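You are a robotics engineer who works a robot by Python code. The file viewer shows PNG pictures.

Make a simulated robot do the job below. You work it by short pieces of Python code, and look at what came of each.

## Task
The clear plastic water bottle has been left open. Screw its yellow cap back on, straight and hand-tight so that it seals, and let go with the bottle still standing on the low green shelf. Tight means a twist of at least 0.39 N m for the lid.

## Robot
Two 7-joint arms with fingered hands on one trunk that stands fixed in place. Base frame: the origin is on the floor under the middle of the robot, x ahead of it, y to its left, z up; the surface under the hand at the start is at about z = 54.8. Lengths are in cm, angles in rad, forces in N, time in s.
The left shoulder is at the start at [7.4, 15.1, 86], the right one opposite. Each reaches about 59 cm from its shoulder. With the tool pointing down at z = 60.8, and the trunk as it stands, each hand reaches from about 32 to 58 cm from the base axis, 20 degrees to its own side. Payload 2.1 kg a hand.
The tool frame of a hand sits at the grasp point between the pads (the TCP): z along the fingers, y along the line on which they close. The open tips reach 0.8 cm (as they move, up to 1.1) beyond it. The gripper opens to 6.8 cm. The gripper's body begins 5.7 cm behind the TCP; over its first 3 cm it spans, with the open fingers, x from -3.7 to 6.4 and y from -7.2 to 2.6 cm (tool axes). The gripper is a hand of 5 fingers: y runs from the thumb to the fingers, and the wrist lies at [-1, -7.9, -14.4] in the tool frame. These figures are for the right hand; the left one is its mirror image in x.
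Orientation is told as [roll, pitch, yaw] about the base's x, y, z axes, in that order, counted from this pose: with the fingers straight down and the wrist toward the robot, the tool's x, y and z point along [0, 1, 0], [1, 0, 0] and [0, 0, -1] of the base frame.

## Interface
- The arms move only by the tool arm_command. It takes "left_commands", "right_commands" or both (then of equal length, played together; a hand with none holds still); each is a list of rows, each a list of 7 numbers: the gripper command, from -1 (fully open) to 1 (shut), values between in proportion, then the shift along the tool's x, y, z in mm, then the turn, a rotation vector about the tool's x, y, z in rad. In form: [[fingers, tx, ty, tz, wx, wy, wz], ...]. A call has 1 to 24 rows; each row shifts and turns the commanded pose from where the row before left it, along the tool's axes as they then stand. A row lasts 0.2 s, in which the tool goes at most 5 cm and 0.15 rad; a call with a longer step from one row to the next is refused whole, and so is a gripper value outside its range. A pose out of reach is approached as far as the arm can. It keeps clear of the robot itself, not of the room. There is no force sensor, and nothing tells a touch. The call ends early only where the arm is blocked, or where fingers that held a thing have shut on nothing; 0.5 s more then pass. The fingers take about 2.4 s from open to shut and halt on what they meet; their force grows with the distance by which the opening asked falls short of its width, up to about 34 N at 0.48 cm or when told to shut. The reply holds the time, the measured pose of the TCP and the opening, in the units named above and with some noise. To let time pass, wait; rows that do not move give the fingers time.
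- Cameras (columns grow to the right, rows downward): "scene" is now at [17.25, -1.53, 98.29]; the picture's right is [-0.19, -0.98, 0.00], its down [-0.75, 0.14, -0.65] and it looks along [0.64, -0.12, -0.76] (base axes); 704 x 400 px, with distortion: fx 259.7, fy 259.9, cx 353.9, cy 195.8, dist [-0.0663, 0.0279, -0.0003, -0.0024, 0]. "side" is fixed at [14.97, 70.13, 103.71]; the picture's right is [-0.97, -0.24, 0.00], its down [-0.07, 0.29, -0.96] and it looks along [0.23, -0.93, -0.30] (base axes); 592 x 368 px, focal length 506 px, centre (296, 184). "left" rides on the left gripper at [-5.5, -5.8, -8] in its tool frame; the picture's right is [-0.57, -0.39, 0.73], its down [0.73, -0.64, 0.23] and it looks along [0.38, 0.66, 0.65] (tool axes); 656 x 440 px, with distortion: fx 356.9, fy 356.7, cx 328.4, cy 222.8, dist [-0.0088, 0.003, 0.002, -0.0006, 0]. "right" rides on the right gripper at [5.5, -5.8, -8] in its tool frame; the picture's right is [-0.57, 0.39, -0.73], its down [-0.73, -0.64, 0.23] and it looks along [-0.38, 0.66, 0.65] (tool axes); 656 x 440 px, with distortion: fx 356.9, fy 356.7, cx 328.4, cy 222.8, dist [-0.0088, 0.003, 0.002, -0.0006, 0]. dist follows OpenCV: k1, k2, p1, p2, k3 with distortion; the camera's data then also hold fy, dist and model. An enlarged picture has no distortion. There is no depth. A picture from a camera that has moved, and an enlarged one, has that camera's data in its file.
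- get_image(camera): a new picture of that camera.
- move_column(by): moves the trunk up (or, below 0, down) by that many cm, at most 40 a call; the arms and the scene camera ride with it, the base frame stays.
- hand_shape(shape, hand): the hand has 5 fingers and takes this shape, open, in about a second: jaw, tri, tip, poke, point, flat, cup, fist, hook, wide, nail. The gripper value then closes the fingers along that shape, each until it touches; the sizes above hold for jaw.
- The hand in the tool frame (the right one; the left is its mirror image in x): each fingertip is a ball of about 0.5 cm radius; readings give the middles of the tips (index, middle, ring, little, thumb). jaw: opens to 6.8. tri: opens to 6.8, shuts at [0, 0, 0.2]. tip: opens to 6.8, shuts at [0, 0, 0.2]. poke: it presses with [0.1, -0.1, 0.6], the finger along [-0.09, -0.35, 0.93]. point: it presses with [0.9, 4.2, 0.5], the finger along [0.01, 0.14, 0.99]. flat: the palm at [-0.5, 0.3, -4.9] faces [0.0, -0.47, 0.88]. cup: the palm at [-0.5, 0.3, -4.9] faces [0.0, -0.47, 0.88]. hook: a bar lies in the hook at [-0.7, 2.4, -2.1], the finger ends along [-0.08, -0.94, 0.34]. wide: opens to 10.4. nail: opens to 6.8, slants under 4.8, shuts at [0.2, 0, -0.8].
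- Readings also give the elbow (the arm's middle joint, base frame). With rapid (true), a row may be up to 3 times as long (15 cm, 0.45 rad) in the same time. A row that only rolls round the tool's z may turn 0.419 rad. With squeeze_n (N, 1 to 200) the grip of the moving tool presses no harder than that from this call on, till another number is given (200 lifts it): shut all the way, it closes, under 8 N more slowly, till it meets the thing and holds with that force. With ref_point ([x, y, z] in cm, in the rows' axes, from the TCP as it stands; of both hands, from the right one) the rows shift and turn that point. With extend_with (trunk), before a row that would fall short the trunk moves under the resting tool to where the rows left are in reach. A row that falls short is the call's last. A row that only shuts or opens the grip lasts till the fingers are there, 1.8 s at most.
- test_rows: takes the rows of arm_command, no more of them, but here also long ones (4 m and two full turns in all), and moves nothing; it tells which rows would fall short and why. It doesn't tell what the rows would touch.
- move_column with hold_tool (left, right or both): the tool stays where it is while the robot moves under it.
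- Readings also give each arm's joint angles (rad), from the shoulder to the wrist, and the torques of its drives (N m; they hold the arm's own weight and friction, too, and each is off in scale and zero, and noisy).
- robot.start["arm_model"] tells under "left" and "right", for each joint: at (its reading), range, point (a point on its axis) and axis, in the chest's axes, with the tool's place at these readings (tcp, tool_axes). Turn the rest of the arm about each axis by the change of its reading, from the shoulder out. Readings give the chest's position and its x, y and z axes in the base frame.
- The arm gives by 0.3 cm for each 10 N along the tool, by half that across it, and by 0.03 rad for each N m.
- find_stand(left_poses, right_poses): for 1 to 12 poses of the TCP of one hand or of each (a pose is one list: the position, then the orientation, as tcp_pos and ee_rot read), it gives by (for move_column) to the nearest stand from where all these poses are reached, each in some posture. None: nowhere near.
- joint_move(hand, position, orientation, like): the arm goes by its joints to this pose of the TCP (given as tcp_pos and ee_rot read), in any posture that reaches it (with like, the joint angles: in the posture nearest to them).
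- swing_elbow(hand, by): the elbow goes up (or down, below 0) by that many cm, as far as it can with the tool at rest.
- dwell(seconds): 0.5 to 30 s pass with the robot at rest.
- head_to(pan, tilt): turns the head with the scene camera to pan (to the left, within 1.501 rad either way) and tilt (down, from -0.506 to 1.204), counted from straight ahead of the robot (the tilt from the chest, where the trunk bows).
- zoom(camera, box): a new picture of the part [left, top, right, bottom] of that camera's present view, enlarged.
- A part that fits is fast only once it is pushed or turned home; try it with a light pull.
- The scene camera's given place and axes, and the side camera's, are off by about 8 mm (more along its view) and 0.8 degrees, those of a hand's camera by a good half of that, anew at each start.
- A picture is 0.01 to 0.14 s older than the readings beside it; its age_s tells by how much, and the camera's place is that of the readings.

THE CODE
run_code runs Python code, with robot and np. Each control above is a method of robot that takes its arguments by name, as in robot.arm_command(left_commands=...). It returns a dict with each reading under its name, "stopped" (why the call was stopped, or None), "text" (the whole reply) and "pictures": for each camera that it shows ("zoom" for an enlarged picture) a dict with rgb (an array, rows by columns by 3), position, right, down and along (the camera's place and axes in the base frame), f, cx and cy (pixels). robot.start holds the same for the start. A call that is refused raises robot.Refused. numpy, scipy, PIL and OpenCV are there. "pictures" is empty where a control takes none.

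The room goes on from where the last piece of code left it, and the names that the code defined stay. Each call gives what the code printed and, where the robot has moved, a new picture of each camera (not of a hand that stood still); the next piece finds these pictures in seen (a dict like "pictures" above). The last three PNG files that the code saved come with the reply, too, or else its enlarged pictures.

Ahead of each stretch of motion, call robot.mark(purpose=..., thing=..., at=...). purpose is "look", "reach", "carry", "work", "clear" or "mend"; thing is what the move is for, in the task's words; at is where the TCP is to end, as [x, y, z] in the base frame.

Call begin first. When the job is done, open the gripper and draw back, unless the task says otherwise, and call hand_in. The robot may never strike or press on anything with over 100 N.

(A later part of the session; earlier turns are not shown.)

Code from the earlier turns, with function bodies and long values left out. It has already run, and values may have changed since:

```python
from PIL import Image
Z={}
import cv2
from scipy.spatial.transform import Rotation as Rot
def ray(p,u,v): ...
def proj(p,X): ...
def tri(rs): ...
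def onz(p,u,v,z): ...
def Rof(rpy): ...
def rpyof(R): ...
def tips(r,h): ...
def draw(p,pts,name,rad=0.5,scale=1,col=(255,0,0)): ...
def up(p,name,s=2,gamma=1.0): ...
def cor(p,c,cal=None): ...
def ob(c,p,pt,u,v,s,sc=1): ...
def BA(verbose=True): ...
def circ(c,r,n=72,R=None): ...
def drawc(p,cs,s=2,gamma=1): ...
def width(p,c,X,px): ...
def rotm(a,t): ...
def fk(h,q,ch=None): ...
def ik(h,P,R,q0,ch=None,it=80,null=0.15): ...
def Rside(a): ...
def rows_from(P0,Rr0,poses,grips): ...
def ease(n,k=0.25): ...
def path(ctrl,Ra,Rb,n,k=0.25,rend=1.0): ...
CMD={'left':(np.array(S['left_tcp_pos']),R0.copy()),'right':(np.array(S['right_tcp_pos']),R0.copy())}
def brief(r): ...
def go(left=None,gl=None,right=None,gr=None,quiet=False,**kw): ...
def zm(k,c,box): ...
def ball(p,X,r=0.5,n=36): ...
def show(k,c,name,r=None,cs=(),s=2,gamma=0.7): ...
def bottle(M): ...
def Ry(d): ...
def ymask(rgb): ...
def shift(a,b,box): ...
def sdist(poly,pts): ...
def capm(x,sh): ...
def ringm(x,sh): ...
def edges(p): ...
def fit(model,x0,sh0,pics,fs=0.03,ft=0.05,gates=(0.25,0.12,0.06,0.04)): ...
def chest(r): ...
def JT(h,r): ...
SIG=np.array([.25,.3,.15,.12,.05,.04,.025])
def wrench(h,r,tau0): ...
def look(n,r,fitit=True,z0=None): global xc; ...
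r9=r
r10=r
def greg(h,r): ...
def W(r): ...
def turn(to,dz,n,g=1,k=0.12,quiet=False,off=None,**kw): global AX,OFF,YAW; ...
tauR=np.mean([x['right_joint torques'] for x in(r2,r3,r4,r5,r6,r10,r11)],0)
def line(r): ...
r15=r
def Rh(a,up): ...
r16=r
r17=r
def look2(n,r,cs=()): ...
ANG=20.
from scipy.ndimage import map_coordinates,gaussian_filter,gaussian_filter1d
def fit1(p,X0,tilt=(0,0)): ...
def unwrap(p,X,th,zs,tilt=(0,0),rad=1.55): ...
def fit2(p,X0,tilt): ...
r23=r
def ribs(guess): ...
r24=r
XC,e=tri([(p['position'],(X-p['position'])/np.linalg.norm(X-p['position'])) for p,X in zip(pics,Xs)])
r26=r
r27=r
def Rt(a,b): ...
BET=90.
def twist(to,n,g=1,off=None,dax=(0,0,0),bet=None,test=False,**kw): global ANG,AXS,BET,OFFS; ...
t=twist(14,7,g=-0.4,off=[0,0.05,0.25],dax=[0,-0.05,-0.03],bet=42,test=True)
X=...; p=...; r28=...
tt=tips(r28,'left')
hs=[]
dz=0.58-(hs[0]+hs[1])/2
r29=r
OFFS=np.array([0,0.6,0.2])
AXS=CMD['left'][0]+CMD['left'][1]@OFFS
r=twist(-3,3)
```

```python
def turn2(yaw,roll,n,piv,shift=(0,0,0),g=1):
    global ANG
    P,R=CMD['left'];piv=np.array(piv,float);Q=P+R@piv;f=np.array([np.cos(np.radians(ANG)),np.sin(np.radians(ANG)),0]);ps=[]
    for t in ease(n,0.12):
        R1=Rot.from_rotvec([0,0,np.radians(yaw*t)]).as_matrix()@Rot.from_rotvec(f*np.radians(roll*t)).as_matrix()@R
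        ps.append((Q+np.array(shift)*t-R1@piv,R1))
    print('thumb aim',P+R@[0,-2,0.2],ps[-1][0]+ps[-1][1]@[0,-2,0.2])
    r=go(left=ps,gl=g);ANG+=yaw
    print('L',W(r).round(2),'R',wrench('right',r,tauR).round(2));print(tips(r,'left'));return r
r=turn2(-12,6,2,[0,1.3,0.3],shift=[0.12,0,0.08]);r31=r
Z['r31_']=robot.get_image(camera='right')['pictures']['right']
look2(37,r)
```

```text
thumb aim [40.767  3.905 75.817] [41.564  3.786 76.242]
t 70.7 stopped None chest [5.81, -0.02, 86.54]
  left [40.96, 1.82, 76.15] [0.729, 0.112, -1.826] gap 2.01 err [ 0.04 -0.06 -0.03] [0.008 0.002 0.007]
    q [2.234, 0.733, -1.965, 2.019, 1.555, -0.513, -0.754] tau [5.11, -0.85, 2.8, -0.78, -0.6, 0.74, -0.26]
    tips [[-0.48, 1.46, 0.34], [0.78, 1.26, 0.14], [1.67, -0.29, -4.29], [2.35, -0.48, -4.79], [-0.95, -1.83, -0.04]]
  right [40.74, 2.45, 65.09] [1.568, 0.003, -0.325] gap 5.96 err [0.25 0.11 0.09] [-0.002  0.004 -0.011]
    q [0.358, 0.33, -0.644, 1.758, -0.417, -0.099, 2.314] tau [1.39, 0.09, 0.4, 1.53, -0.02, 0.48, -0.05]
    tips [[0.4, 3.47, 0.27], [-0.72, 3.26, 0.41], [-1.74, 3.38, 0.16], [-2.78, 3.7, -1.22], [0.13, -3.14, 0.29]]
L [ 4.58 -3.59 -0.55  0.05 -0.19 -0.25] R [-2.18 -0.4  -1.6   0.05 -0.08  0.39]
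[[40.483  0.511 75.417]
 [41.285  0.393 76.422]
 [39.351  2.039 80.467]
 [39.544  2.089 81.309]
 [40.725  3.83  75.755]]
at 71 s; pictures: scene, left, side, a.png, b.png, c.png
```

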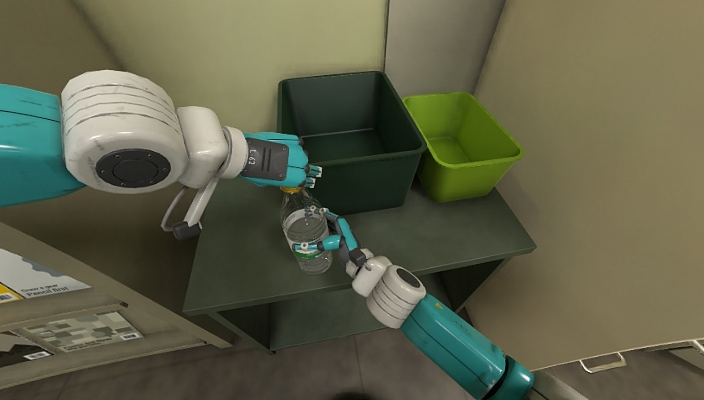

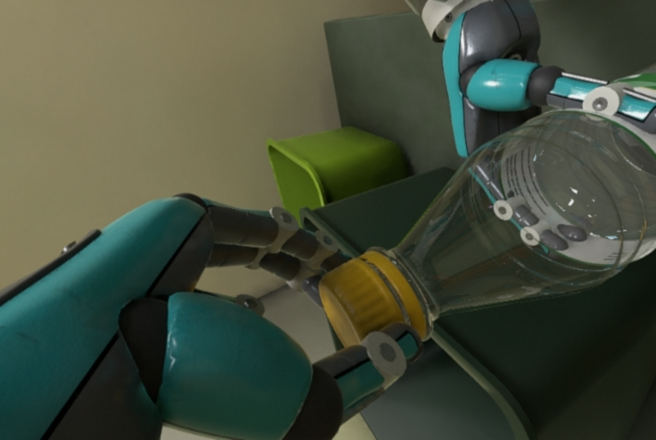

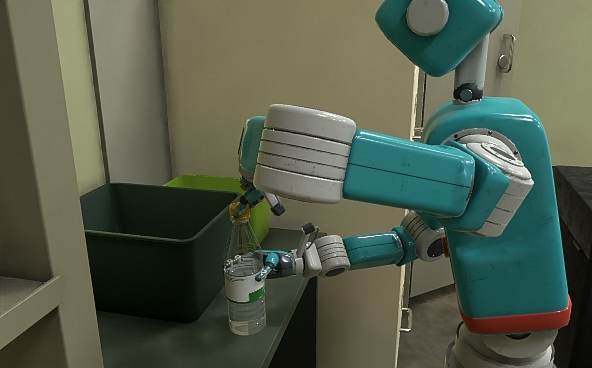

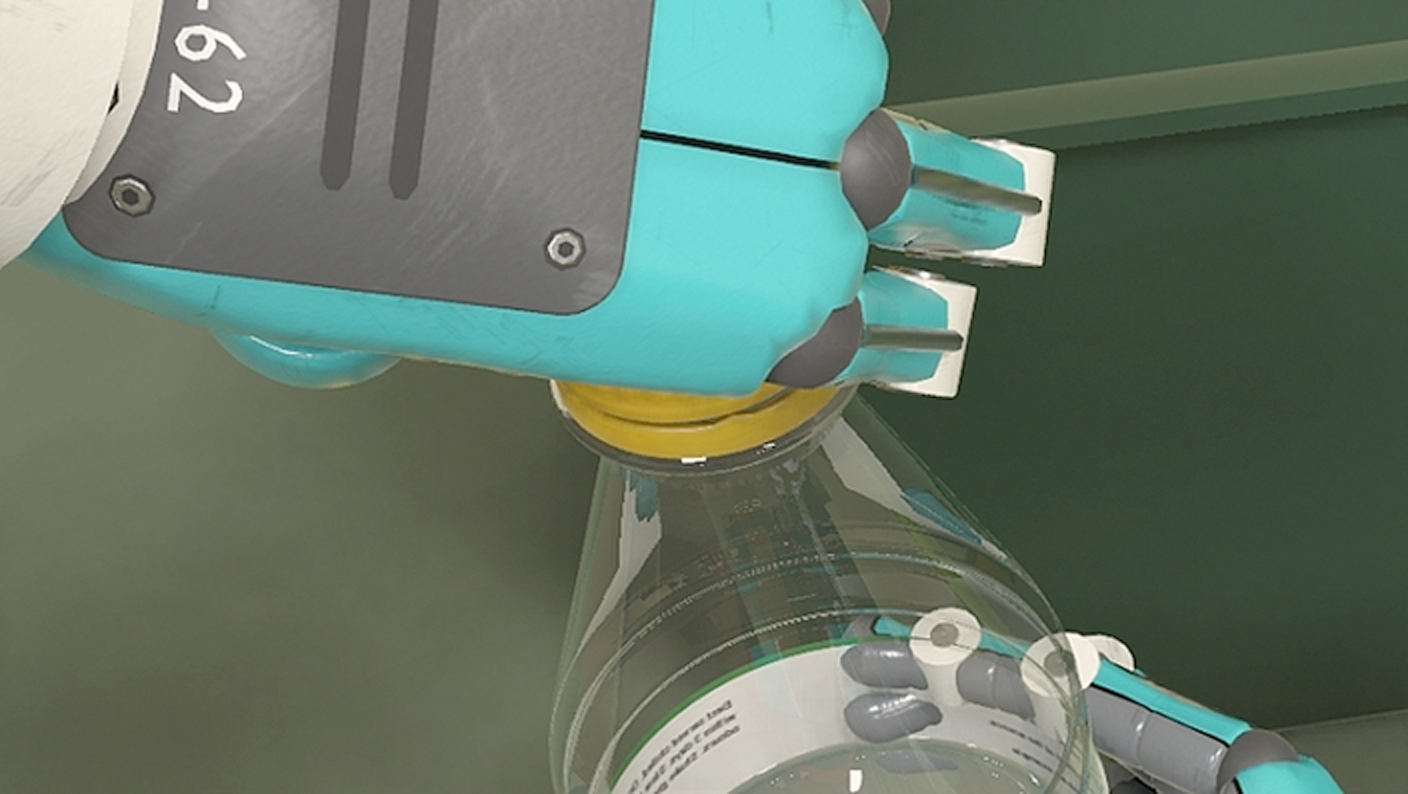

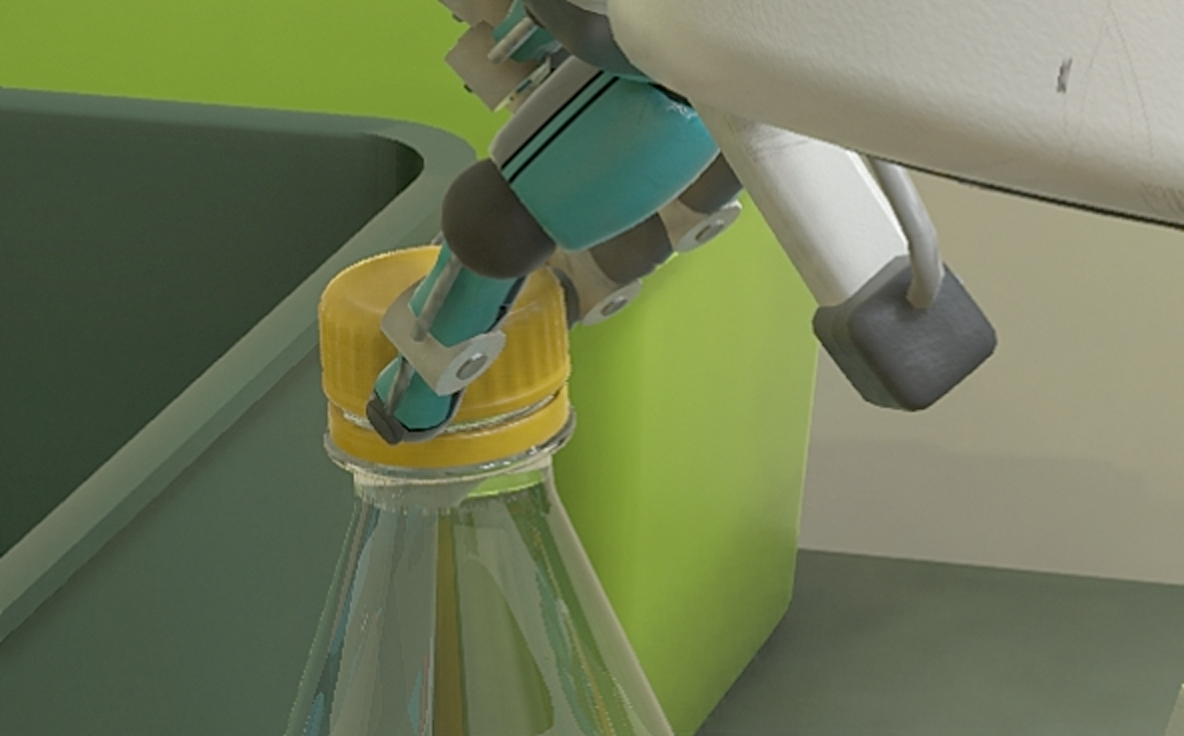

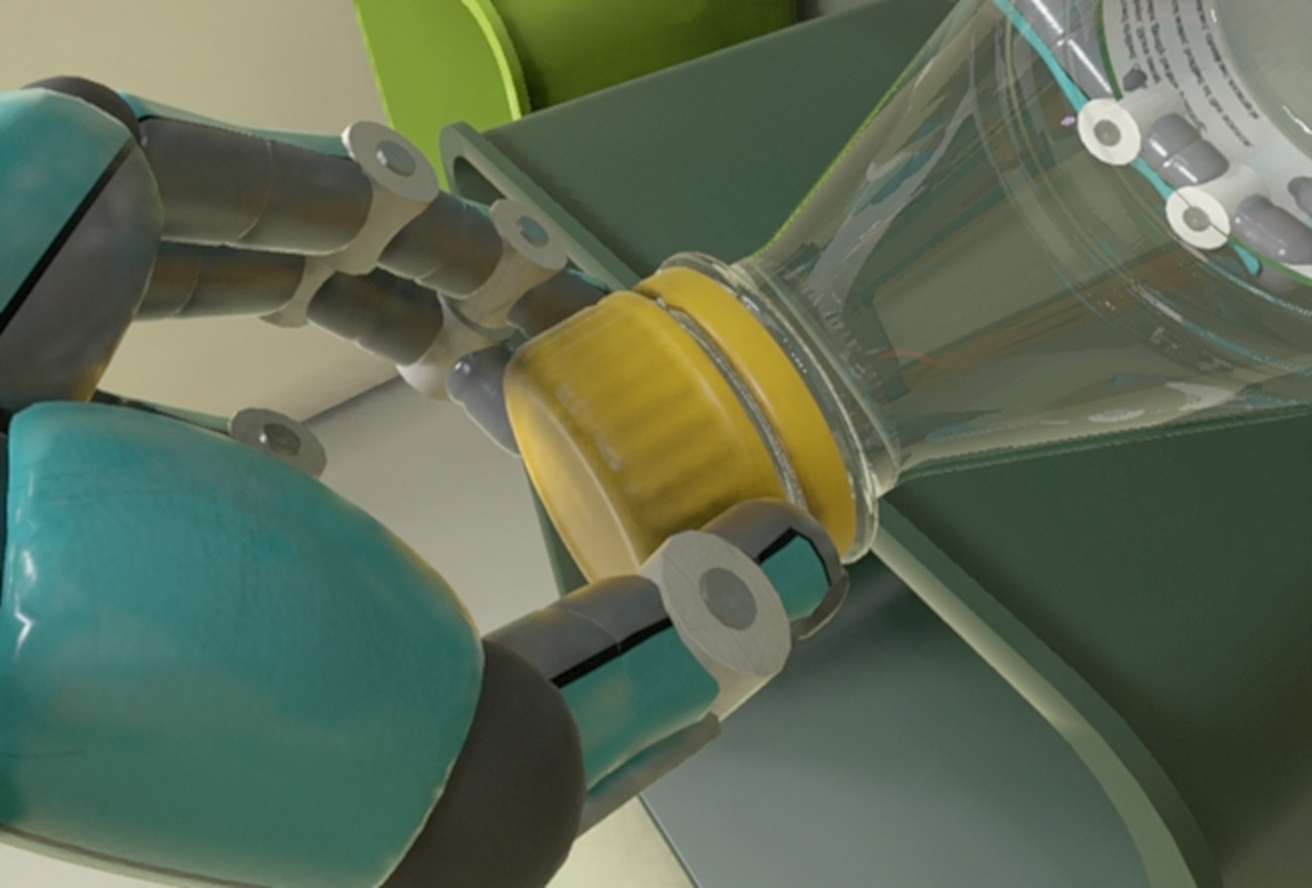

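```python
r=turn2(-13,2,2,[0,0.6,0.3],shift=[0,0,-0.05]);r32=r
Z['r32_']=robot.get_image(camera='right')['pictures']['right']
look2(38,r)
```

```text
thumb aim [41.564  3.786 76.242] [42.106  3.574 76.281]
t 71.6 stopped None chest [5.8, -0.01, 86.54]
  left [41.03, 1.8, 76.09] [0.731, 0.144, -2.051] gap 2.17 err [-0.02 -0.07 -0.06] [ 0.005 -0.     0.009]
    q [2.112, 0.752, -1.824, 1.901, 1.922, -0.639, -1.33] tau [4.51, 0.03, 2.46, -0.56, -0.54, 0.64, -0.29]
    tips [[-0.48, 1.46, 0.34], [0.6, 1.16, 0.3], [1.67, -0.29, -4.29], [2.35, -0.48, -4.79], [-1.48, -1.67, -0.12]]
  right [40.78, 2.43, 65.07] [1.568, 0.003, -0.324] gap 5.96 err [0.29 0.09 0.07] [-0.002  0.004 -0.01 ]
    q [0.36, 0.33, -0.646, 1.756, -0.415, -0.101, 2.316] tau [1.59, 1.06, -1.0, 1.97, 0.14, 0.5, -0.04]
    tips [[0.4, 3.47, 0.27], [-0.72, 3.26, 0.41], [-1.74, 3.38, 0.16], [-2.78, 3.7, -1.22], [0.17, -3.12, 0.25]]
L [ 4.65 -2.94 -1.95 -0.   -0.26 -0.23] R [-4.24  2.05 -1.35 -0.02  0.11  0.14]
[[40.285  0.652 75.313]
 [41.062  0.46  76.099]
 [39.44   2.255 80.396]
 [39.625  2.237 81.241]
 [40.805  3.926 75.44 ]]
at 72 s; pictures: scene, left, side, a.png, b.png, c.png
```

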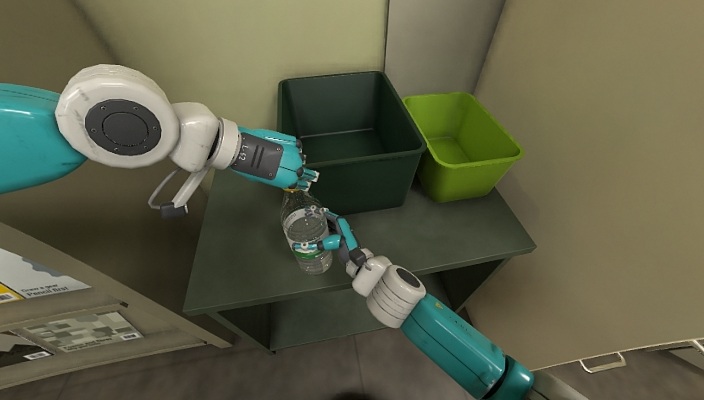

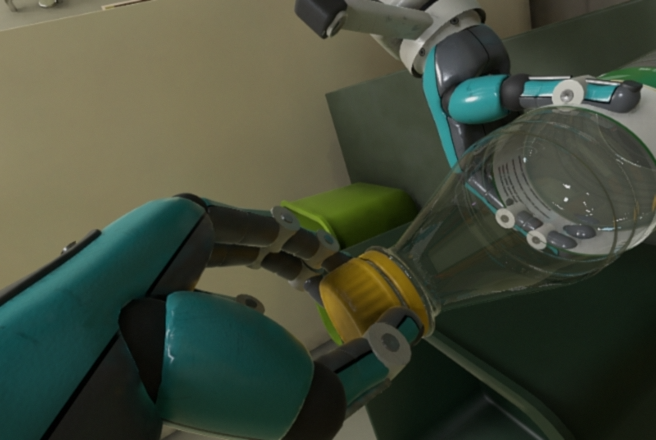

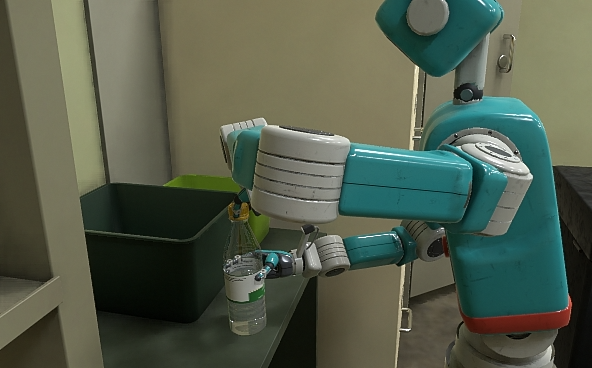

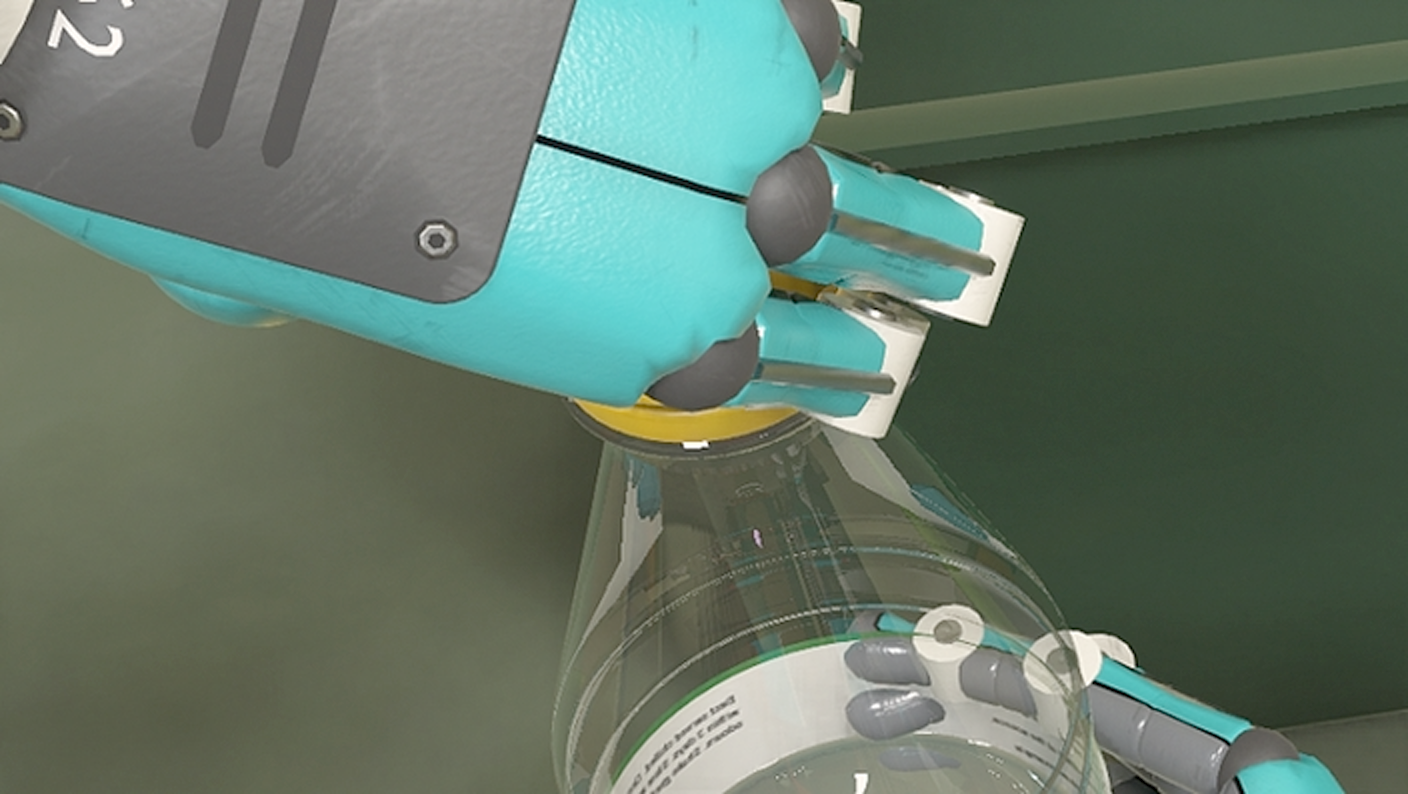

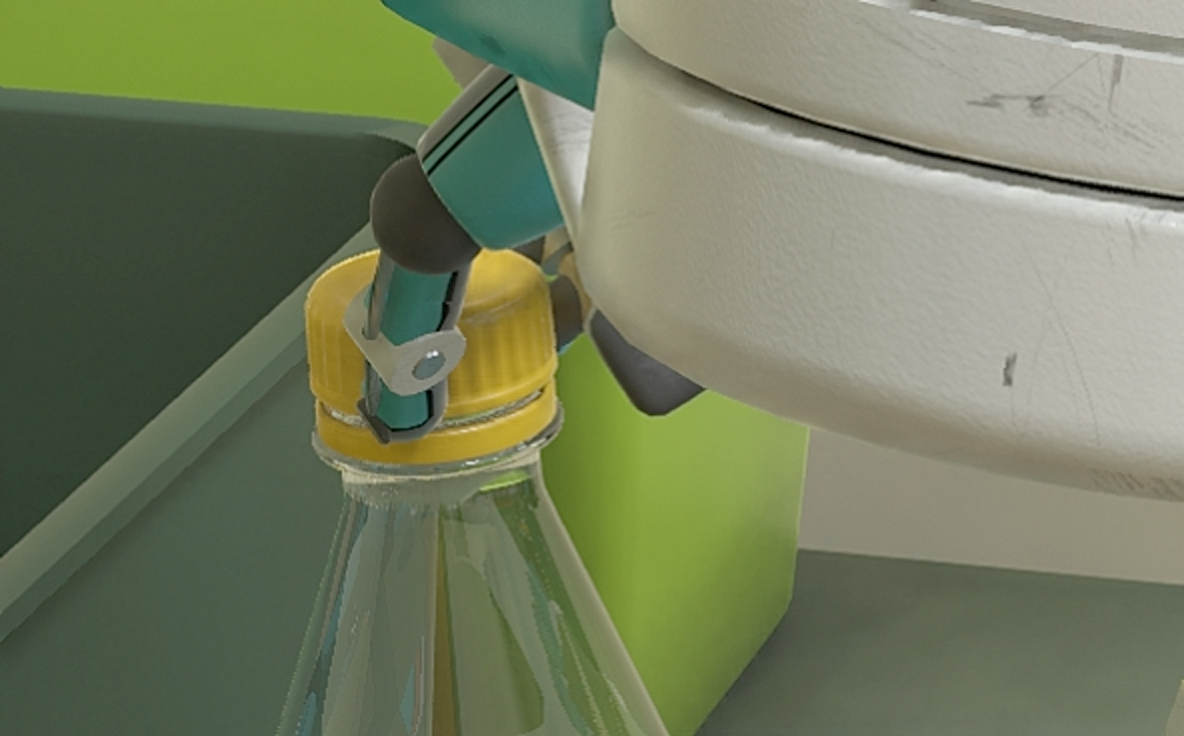

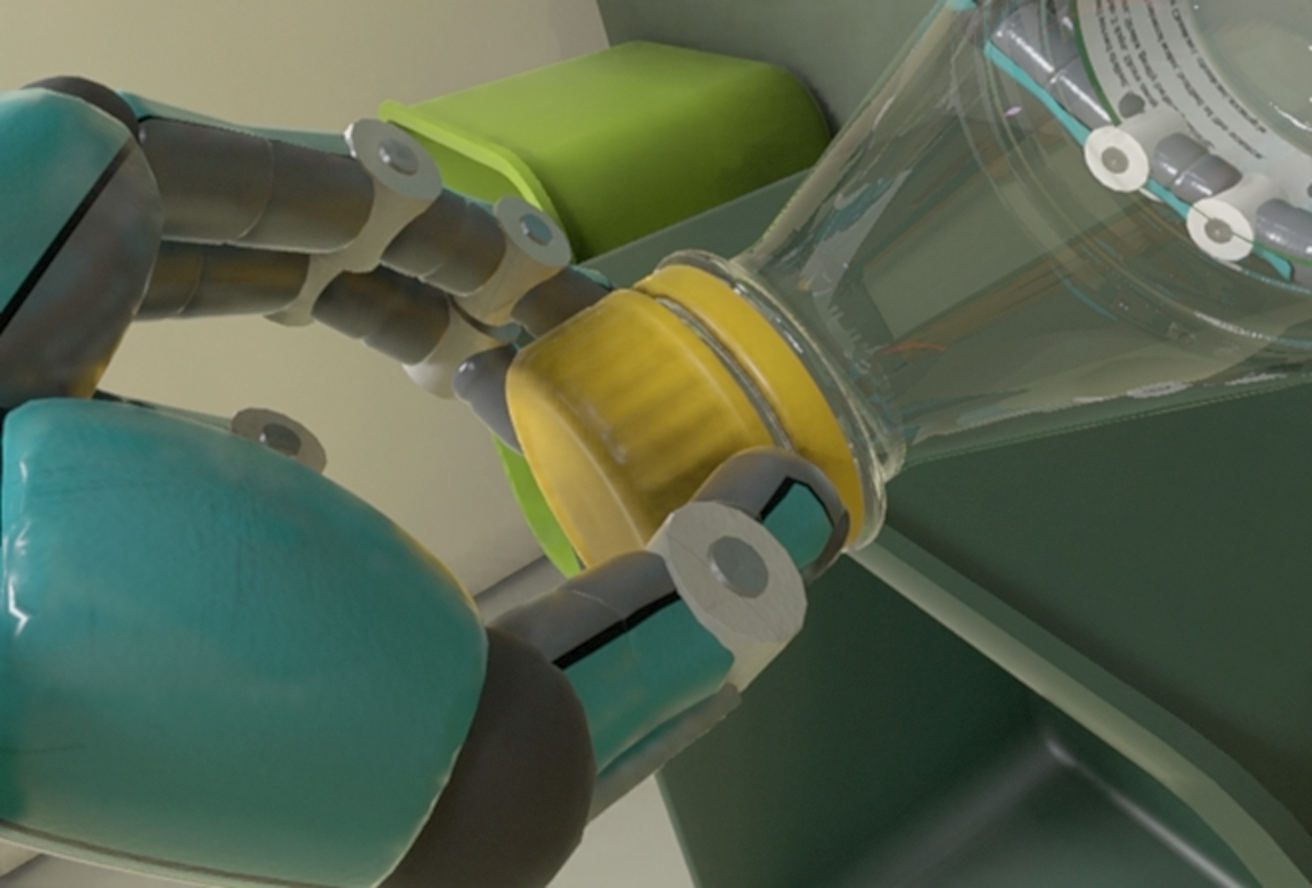

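```python
Z['lf38']=robot.get_image(camera='left')['pictures']['left']
robot.mark(purpose='clear',thing='yellow cap',at=[float(v) for v in CMD['left'][0]])
r=go(left=[CMD['left']],gl=-0.8);r33=r
Z['lf39']=robot.get_image(camera='left')['pictures']['left'];Z['rb4']=robot.get_image(camera='right')['pictures']['right']
look2(39,r)
def rv(a,b,h): return Rot.from_matrix(Rof(a[h+'_ee_rot'])@Rof(b[h+'_ee_rot']).T).as_rotvec()
pairs=[(r15,r17),(r16,r17),(r23,r24),(r27,r26),(r29,r28),(r9,r10),(r32,r33)]
for a,b in pairs:
    A=JT('left',a);d=np.array(a['left_joint torques'])-b['left_joint torques'];th=rv(a,b,'left')
    w=np.linalg.lstsq(np.vstack([A/SIG[:,None],np.diag(1/np.array([10,10,10,.4,.4,.6]))]),np.r_[d/SIG,np.zeros(6)],rcond=None)[0]
    print('w',w.round(2),'th',th.round(3),'M7',round(d[6]-A[6,:3]@w[:3],3),'th7',round(A[6,3:]@th,4),'dP',(np.array(a['left_tcp_pos'])-b['left_tcp_pos']).round(2),'R',rv(a,b,'right').round(3))
ribs({22:[40.5,1.9,75.18],31:[40.5,1.9,75.18],37:[40.95,2.05,75.18],39:[40.6,1.95,75.18]})
```

```text
t 73.0 stopped None chest [5.78, -0.04, 86.54]
  left [40.99, 1.72, 76.07] [0.733, 0.142, -2.057] gap 6.27 err [-0.06 -0.15 -0.08] [ 0.002 -0.001  0.002]
    q [2.101, 0.756, -1.817, 1.899, 1.927, -0.637, -1.347] tau [4.88, -0.36, 2.57, -0.27, 0.0, 0.24, 0.04]
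    tips [[-0.62, 3.5, 0.31], [0.58, 3.57, 0.29], [1.6, -0.5, -3.72], [2.37, -0.53, -4.05], [-0.12, -3.61, 0.26]]
  right [40.48, 2.35, 65.15] [1.57, 0.001, -0.315] gap 5.96 err [-0.01  0.01  0.15] [-0.     0.001 -0.001]
    q [0.363, 0.34, -0.651, 1.758, -0.41, -0.091, 2.32] tau [2.23, 0.25, 0.69, 1.48, -0.01, 0.05, -0.05]
    tips [[0.4, 3.35, 0.3], [-0.72, 3.26, 0.41], [-1.74, 3.38, 0.16], [-2.78, 3.7, -1.22], [0.08, -3.16, 0.31]]
w [ 3.54  1.92 -1.3   0.18  0.07 -0.12] th [-0.001 -0.001  0.004] M7 -0.12 th7 0.0032 dP [-0.22 -0.03 -0.02] R [ 0.    -0.    -0.005]
w [ 0.16  0.97 -2.38  0.08 -0.38 -0.01] th [ 0.001 -0.001  0.006] M7 -0.225 th7 0.0042 dP [-0.19 -0.02 -0.03] R [ 0.    -0.    -0.003]
w [ 1.45  0.77 -1.73  0.11  0.1  -1.07] th [ 0.002 -0.002  0.013] M7 0.015 th7 -0.0022 dP [ 0.12  0.27 -0.02] R [-0.002 -0.003 -0.014]
w [ 1.04 -0.85 -4.39  0.12  0.68 -0.43] th [-0.001  0.003  0.003] M7 0.164 th7 0.0018 dP [-0.02  0.03  0.16] R [ 0.001 -0.001 -0.002]
w [-0.22  4.75  3.87 -0.48 -0.2  -0.48] th [0.    0.003 0.002] M7 -0.06 th7 0.0025 dP [0.05 0.02 0.02] R [-0.    -0.001 -0.002]
w [-3.75  0.76 -1.98 -0.05 -0.43  0.23] th [-0.002  0.001 -0.002] M7 -0.042 th7 -0.0016 dP [-0.14 -0.02  0.01] R [0.002 0.002 0.001]
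w [ 1.17 -0.11 -2.8  -0.34 -0.64  0.04] th [0.003 0.001 0.006] M7 -0.338 th7 0.0042 dP [0.04 0.08 0.02] R [-0.001  0.003 -0.009]
22 side [40.45   1.899 75.147]
22 scene [40.521  1.911 75.196]
31 side [40.466  1.893 75.177]
31 scene [40.524  1.987 75.187]
37 side [40.859  2.038 75.148]
37 scene [40.95  2.05 75.18]
39 side [40.668  1.971 75.168]
39 scene [40.407  2.146 74.99 ]
at 73 s; pictures: scene, left, side, b.png, c.png, a.png
```

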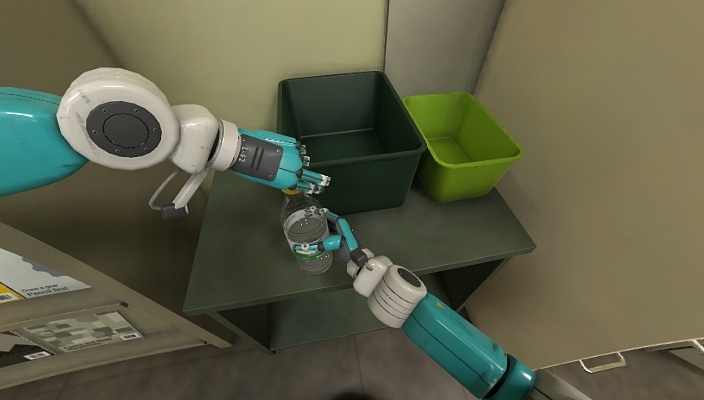

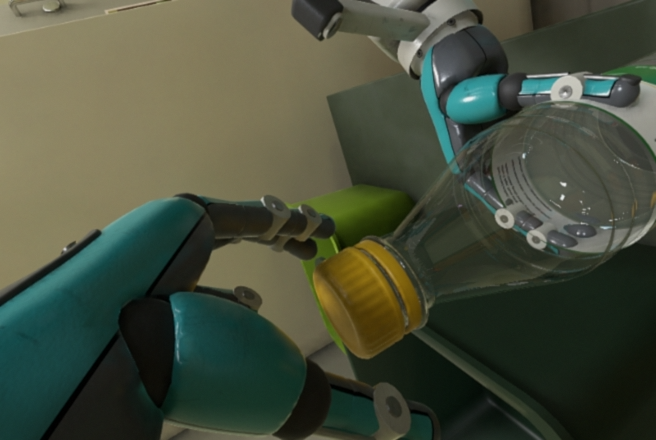

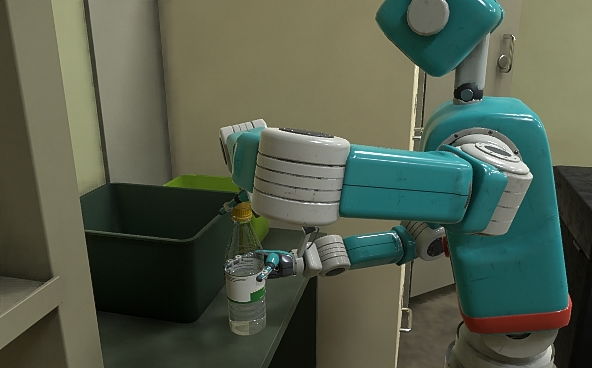

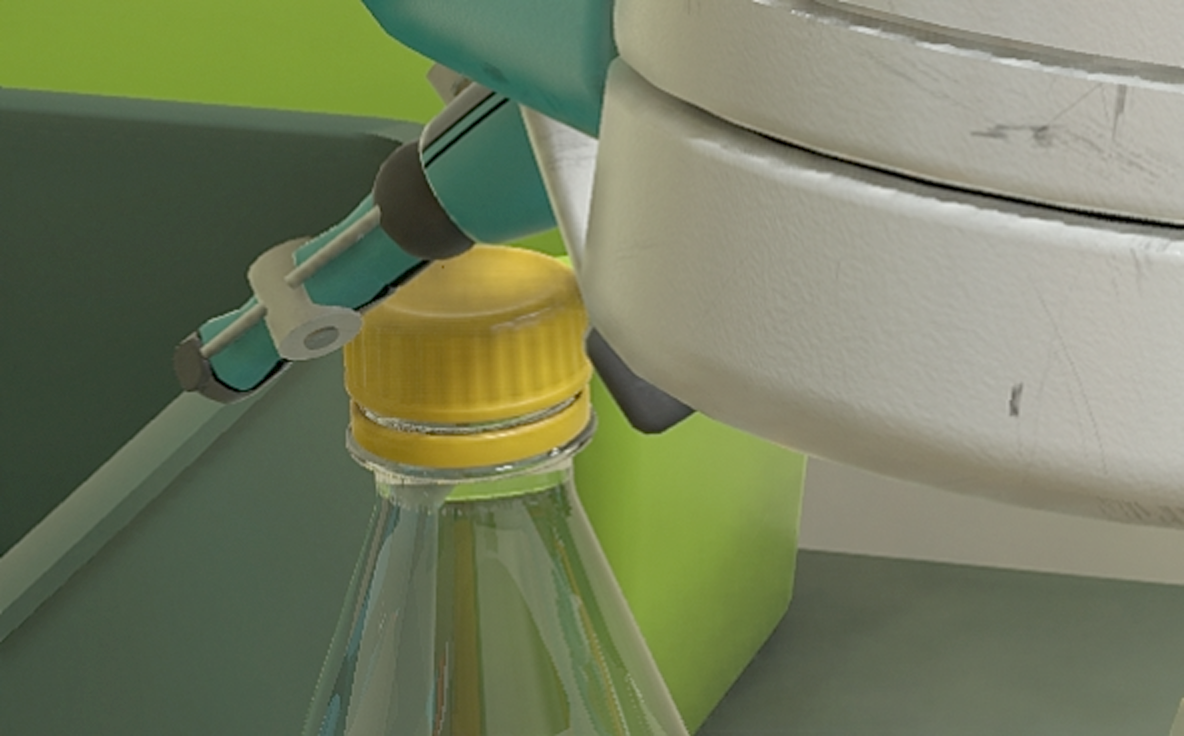

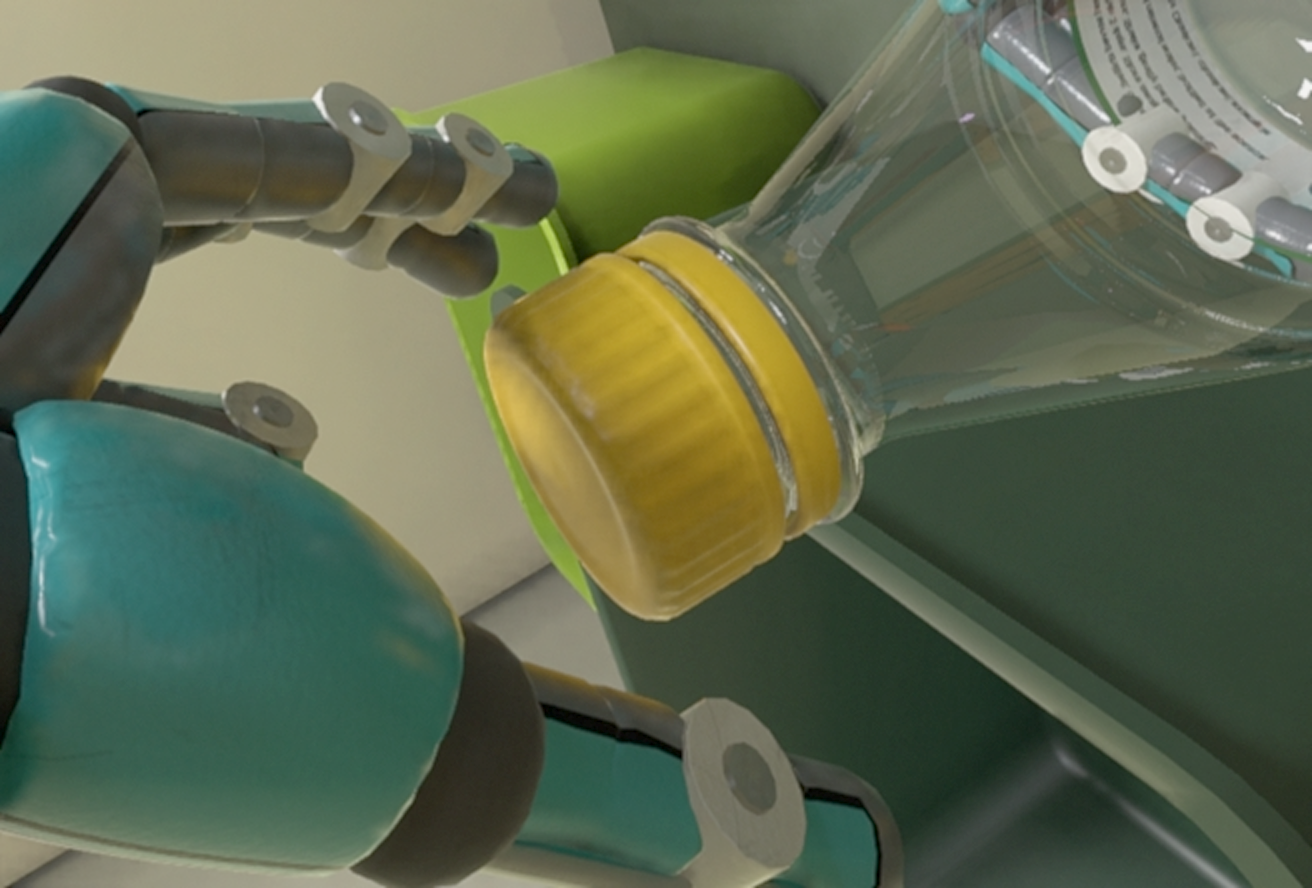

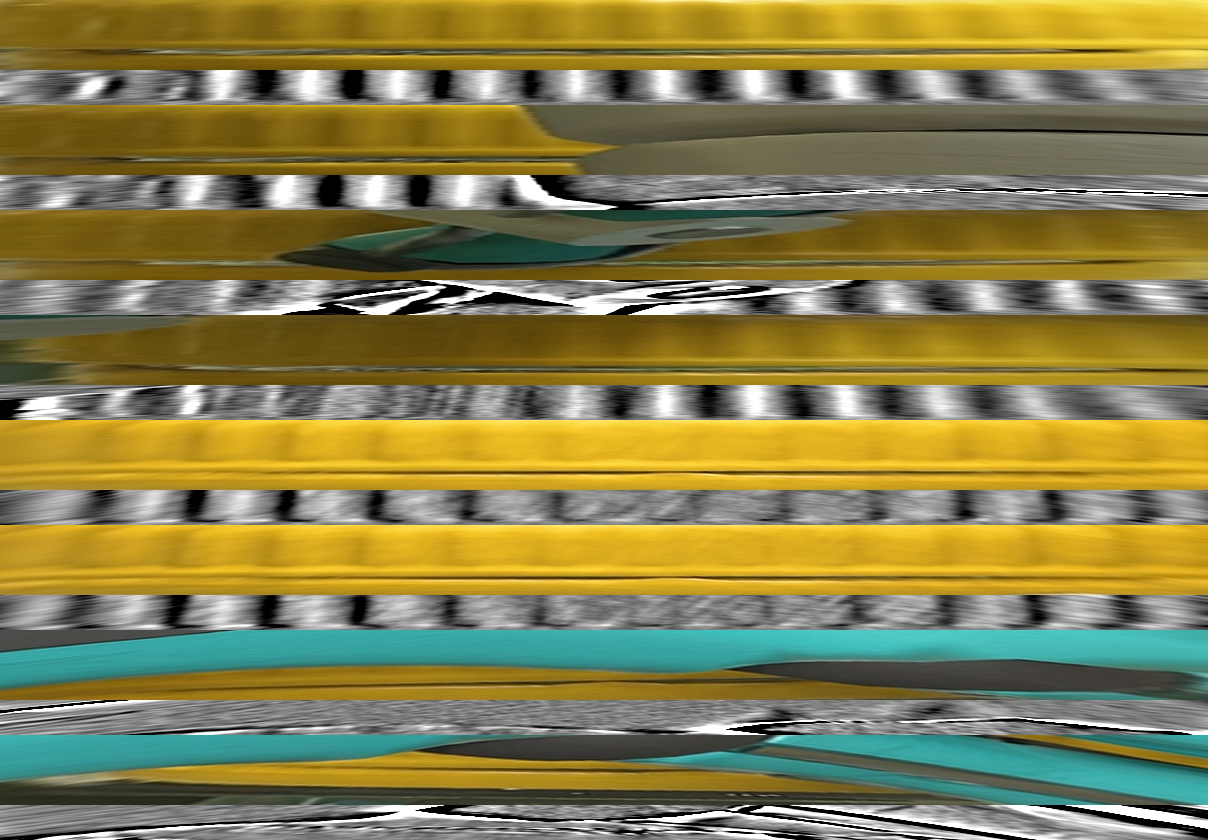

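```python
def gapm(p,g,th=np.arange(88,122,.25)):
    tl_=((1.9-g[1])/20,(g[0]-40.4)/20);X=fit1(p,g,tl_);zs=np.arange(0.6,-1.3,-0.002)
    U=unwrap(p,X,th,zs,tl_)
    pr=U.mean(1);y=(pr[:,0]-pr[:,2])/pr[:,0].clip(5);d=gaussian_filter1d(y,8,order=1)
    i1=np.argmin(np.where((zs<0.2)&(zs>-0.15),d,0));i2=np.argmin(np.where((zs<-0.45)&(zs>-0.75),d,0));i3=np.argmax(np.where((zs<0)&(zs>-0.35),d,0))
    return round(zs[i1]-zs[i2],3),round(zs[i1]-zs[i3],3),U[i1-150:i1+450:2]
T=[]
for n,g in {16:[40.52,1.69,75.18],17:[40.15,1.68,75.2],20:[40.7,2.03,75.2],22:[40.45,1.9,75.15],30:[41.05,1.4,75.15],39:[40.67,1.97,75.17]}.items():
    o=[gapm(cor(Z['d%d'%n],'side'),g,th) for th in(np.arange(60,90,.25),np.arange(88,122,.25),np.arange(110,140,.25))];print(n,[a[:2] for a in o]);T.append(o[1][2])
Image.fromarray(cv2.resize((255*(np.hstack(T).clip(0,255)/255)**0.7).astype(np.uint8),None,fx=1.5,fy=2)).save('a.png')
# ribs and ring nub in the scene pictures
T=[]
for n,g in {22:[40.52,1.91,75.2],31:[40.52,1.99,75.19],34:[40.55,1.97,75.19],35:[40.65,2.2,75.19],36:[40.7,2.05,75.19],37:[40.95,2.15,75.18]}.items():
    p=cor(Z['s%d'%n],'scene');U=unwrap(p,np.array(g),np.arange(130,250,.1),np.linspace(0.5,-0.7,110));U=U/np.percentile(U,98)*255;T.append(U.clip(0,255))
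Image.fromarray(np.vstack(T).astype(np.uint8)).save('b.png')
T=[]
for n,g in {22:[40.45,1.9,75.15],30:[41.05,1.4,75.15],31:[40.47,1.9,75.17],32:[40.47,1.9,75.17],33:[40.5,1.5,75.17],34:[40.47,1.9,75.17],35:[40.6,2.1,75.17],36:[40.65,2,75.17],37:[40.9,2.04,75.17],38:[41.1,2.04,75.17],39:[40.67,1.97,75.17]}.items():
    tl_=((1.9-g[1])/20,(g[0]-40.4)/20);p=cor(Z['d%d'%n],'side');X=fit1(p,g,tl_);U=unwrap(p,X,np.arange(35,186,.125),np.linspace(1.0,0.2,50),tl_)
    gI=np.log(U[...,:2].mean(2).clip(5));hp=gI-gaussian_filter1d(gI,30,axis=1);T.append((128+hp*2000).clip(0,255));T.append(np.zeros((4,hp.shape[1])));print(n,X)
Image.fromarray(np.vstack(T).astype(np.uint8)).save('c.png')
```

```text
16 [(np.float64(0.628), np.float64(0.152)), (np.float64(0.62), np.float64(0.124)), (np.float64(0.616), np.float64(0.114))]
17 [(np.float64(0.616), np.float64(0.138)), (np.float64(0.604), np.float64(0.096)), (np.float64(0.604), np.float64(0.096))]
20 [(np.float64(0.608), np.float64(0.122)), (np.float64(0.594), np.float64(0.09)), (np.float64(0.596), np.float64(0.088))]
22 [(np.float64(0.606), np.float64(0.12)), (np.float64(0.592), np.float64(0.088)), (np.float64(0.596), np.float64(0.088))]
30 [(np.float64(0.486), np.float64(0.146)), (np.float64(0.482), np.float64(0.122)), (np.float64(0.5), np.float64(0.172))]
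39 [(np.float64(0.604), np.float64(0.13)), (np.float64(0.582), np.float64(0.086)), (np.float64(0.588), np.float64(0.082))]
22 [40.451  1.901 75.146]
30 [40.948  1.378 75.139]
31 [40.466  1.897 75.177]
32 [40.473  1.893 75.193]
33 [40.532  1.498 75.2  ]
34 [40.443  1.908 75.126]
35 [40.535  2.094 75.139]
36 [40.588  1.994 75.141]
37 [40.86   2.038 75.147]
38 [41.037  2.028 75.158]
39 [40.664  1.97  75.165]
at 73 s; pictures: a.png, b.png, c.png
```

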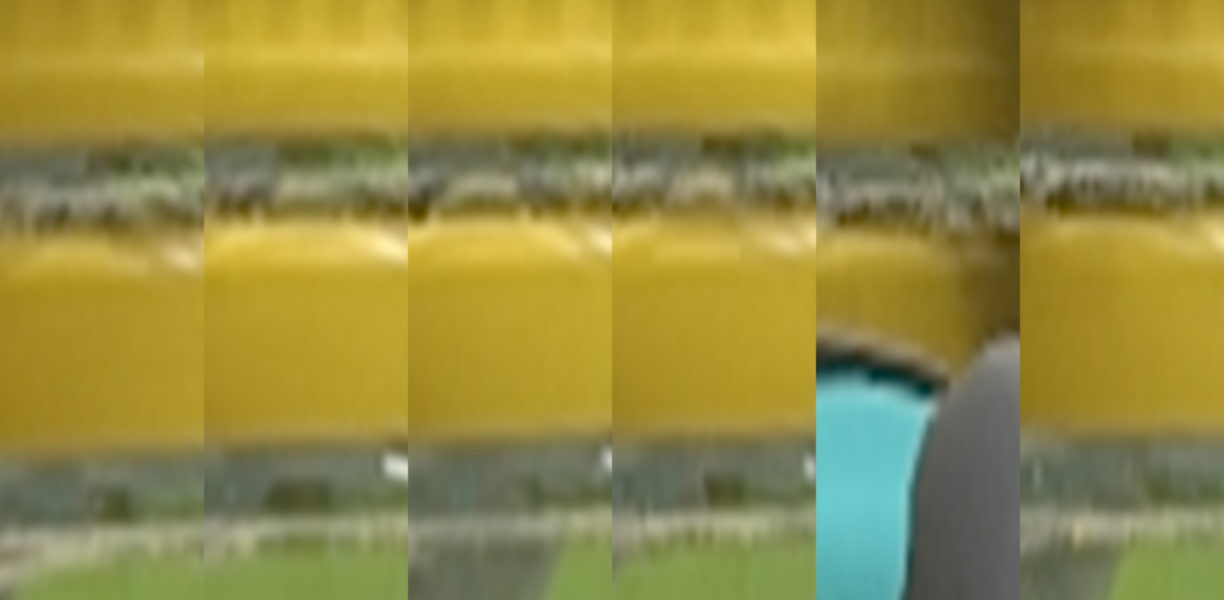

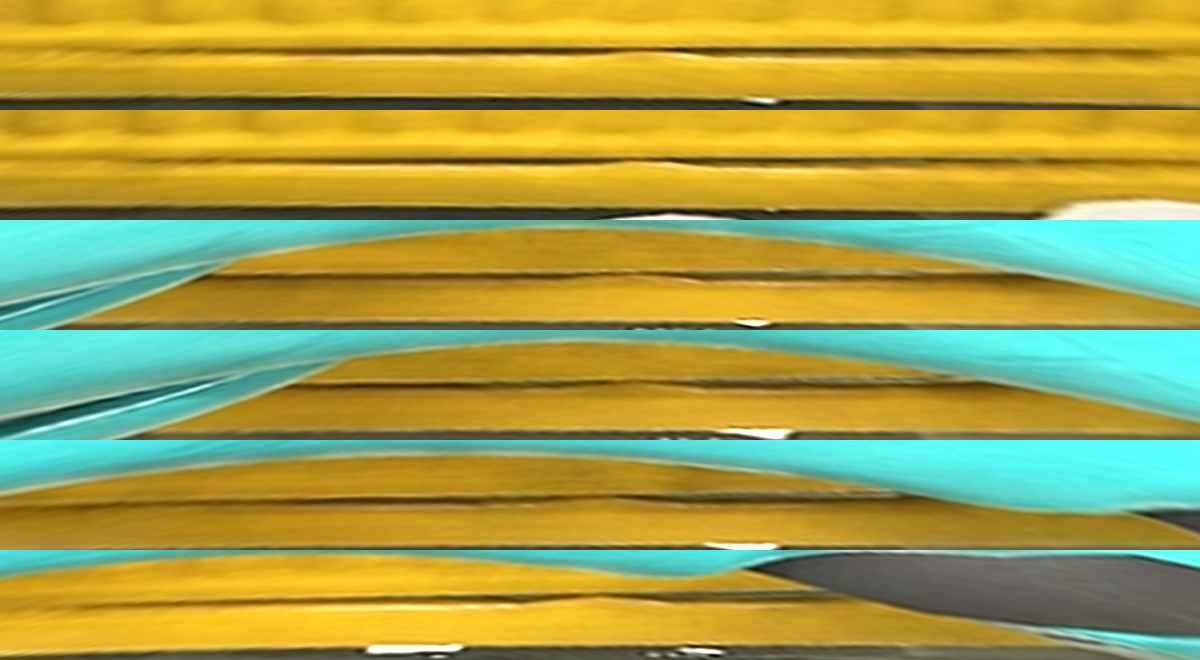

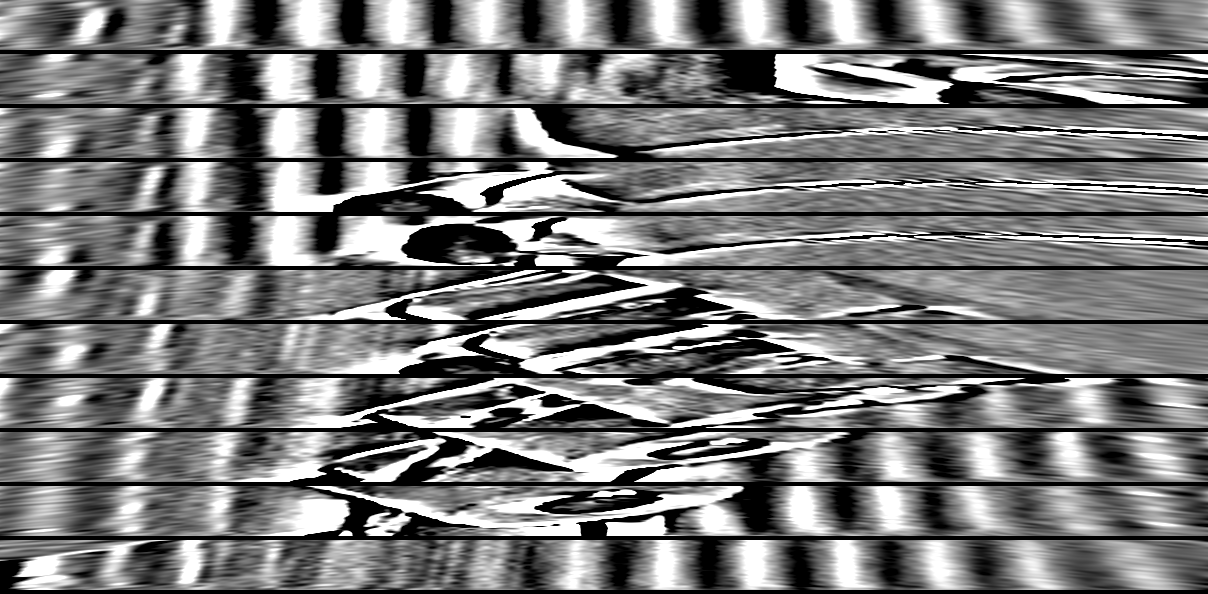

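```python
P,R=CMD['left'];E=P-8*R[:,2]+[1,9,4]
robot.mark(purpose='clear',thing='yellow cap',at=[float(v) for v in E])
pl=path([P,P-7*R[:,2],E],R,R,9,k=0.3)
t=robot.test_rows(left_commands=rows_from(P,R,pl,-1))['text'];print(E,t)
if t.startswith('every row'):
    r=go(pl,-1,[CMD['right']]*9,[-0.2,-0.3,-0.4,-0.55,-0.7,-0.85,-1,-1,-1]);r34=r
    if r['right_finger_gap']>9.5 and not r['stopped']:
        P,R=CMD['right'];E=P-9*R[:,2]+[0,-4,3]
        robot.mark(purpose='clear',thing='clear plastic water bottle',at=[float(v) for v in E])
        r=go(right=path([P,P-8*R[:,2],E],R,R,8,k=0.3),gr=-1)
    zm('s40','scene',[258,155,328,221]);zm('d40','side',[222,182,282,243]);zm('d41','side',[150,195,320,365])
    show('s40','scene','a.png');show('d40','side','b.png')
    Image.fromarray(np.hstack([Z['d1']['rgb'],Z['d41']['rgb']])).save('c.png')
```

```text
[36.933 12.652 86.038] every row is in reach
left fingertips at the last pose, as now bent (base frame): [[35.1, 9.7, 84.8], [35.8, 9.1, 85.6], [35.8, 13.1, 89.8], [36.0, 12.9, 90.6], [38.6, 15.7, 86.2]]
t 75.3 stopped None chest [5.89, 0.04, 86.56]
  left [36.89, 12.67, 85.9] [0.734, 0.137, -2.06] gap 6.36 err [-0.04  0.02 -0.14] [-0.003  0.    -0.001]
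    q [2.321, 1.176, -1.613, 1.93, 2.274, -1.138, -1.578] tau [3.98, -1.74, 2.41, -0.24, 0.04, 0.09, 0.06]
    tips [[-0.58, 3.78, 0.23], [0.65, 3.76, 0.35], [1.6, -0.5, -3.72], [2.37, -0.53, -4.05], [0.01, -3.98, 0.05]]
  right [40.48, 2.33, 65.06] [1.57, 0.004, -0.311] gap 10.26 err [-0.01 -0.01  0.06] [0.    0.004 0.003]
    q [0.363, 0.337, -0.649, 1.752, -0.412, -0.087, 2.32] tau [2.7, 0.19, 1.17, 2.02, -0.04, 0.22, -0.04]
    tips [[0.42, 5.58, -1.01], [-0.69, 5.68, -0.92], [-1.73, 5.66, -1.22], [-3.0, 5.12, -2.48], [-0.02, -5.61, -0.95]]
t 77.3 stopped None chest [5.8, -0.04, 86.52]
  left [36.98, 12.53, 85.94] [0.734, 0.139, -2.06] gap 6.36 err [ 0.05 -0.12 -0.1 ] [-0.001 -0.001 -0.001]
    q [2.323, 1.176, -1.613, 1.93, 2.274, -1.138, -1.576] tau [3.65, -1.63, 2.18, -0.38, 0.08, 0.18, 0.03]
    tips [[-0.58, 3.78, 0.23], [0.65, 3.76, 0.35], [1.6, -0.5, -3.72], [2.37, -0.53, -4.05], [0.01, -3.98, 0.05]]
  right [37.85, -10.33, 68.09] [1.57, 0.004, -0.311] gap 10.27 err [ 0.14 -0.11  0.09] [0.    0.004 0.003]
    q [0.098, 0.822, -0.34, 2.009, -0.183, 0.089, 2.44] tau [1.51, 3.58, 2.42, 1.81, 0.09, 0.15, 0.0]
    tips [[0.42, 5.58, -1.01], [-0.69, 5.68, -0.92], [-1.73, 5.66, -1.22], [-2.96, 5.04, -2.5], [-0.02, -5.61, -0.95]]
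at 77 s; pictures: scene, right, left, side, a.png, b.png, c.png
```

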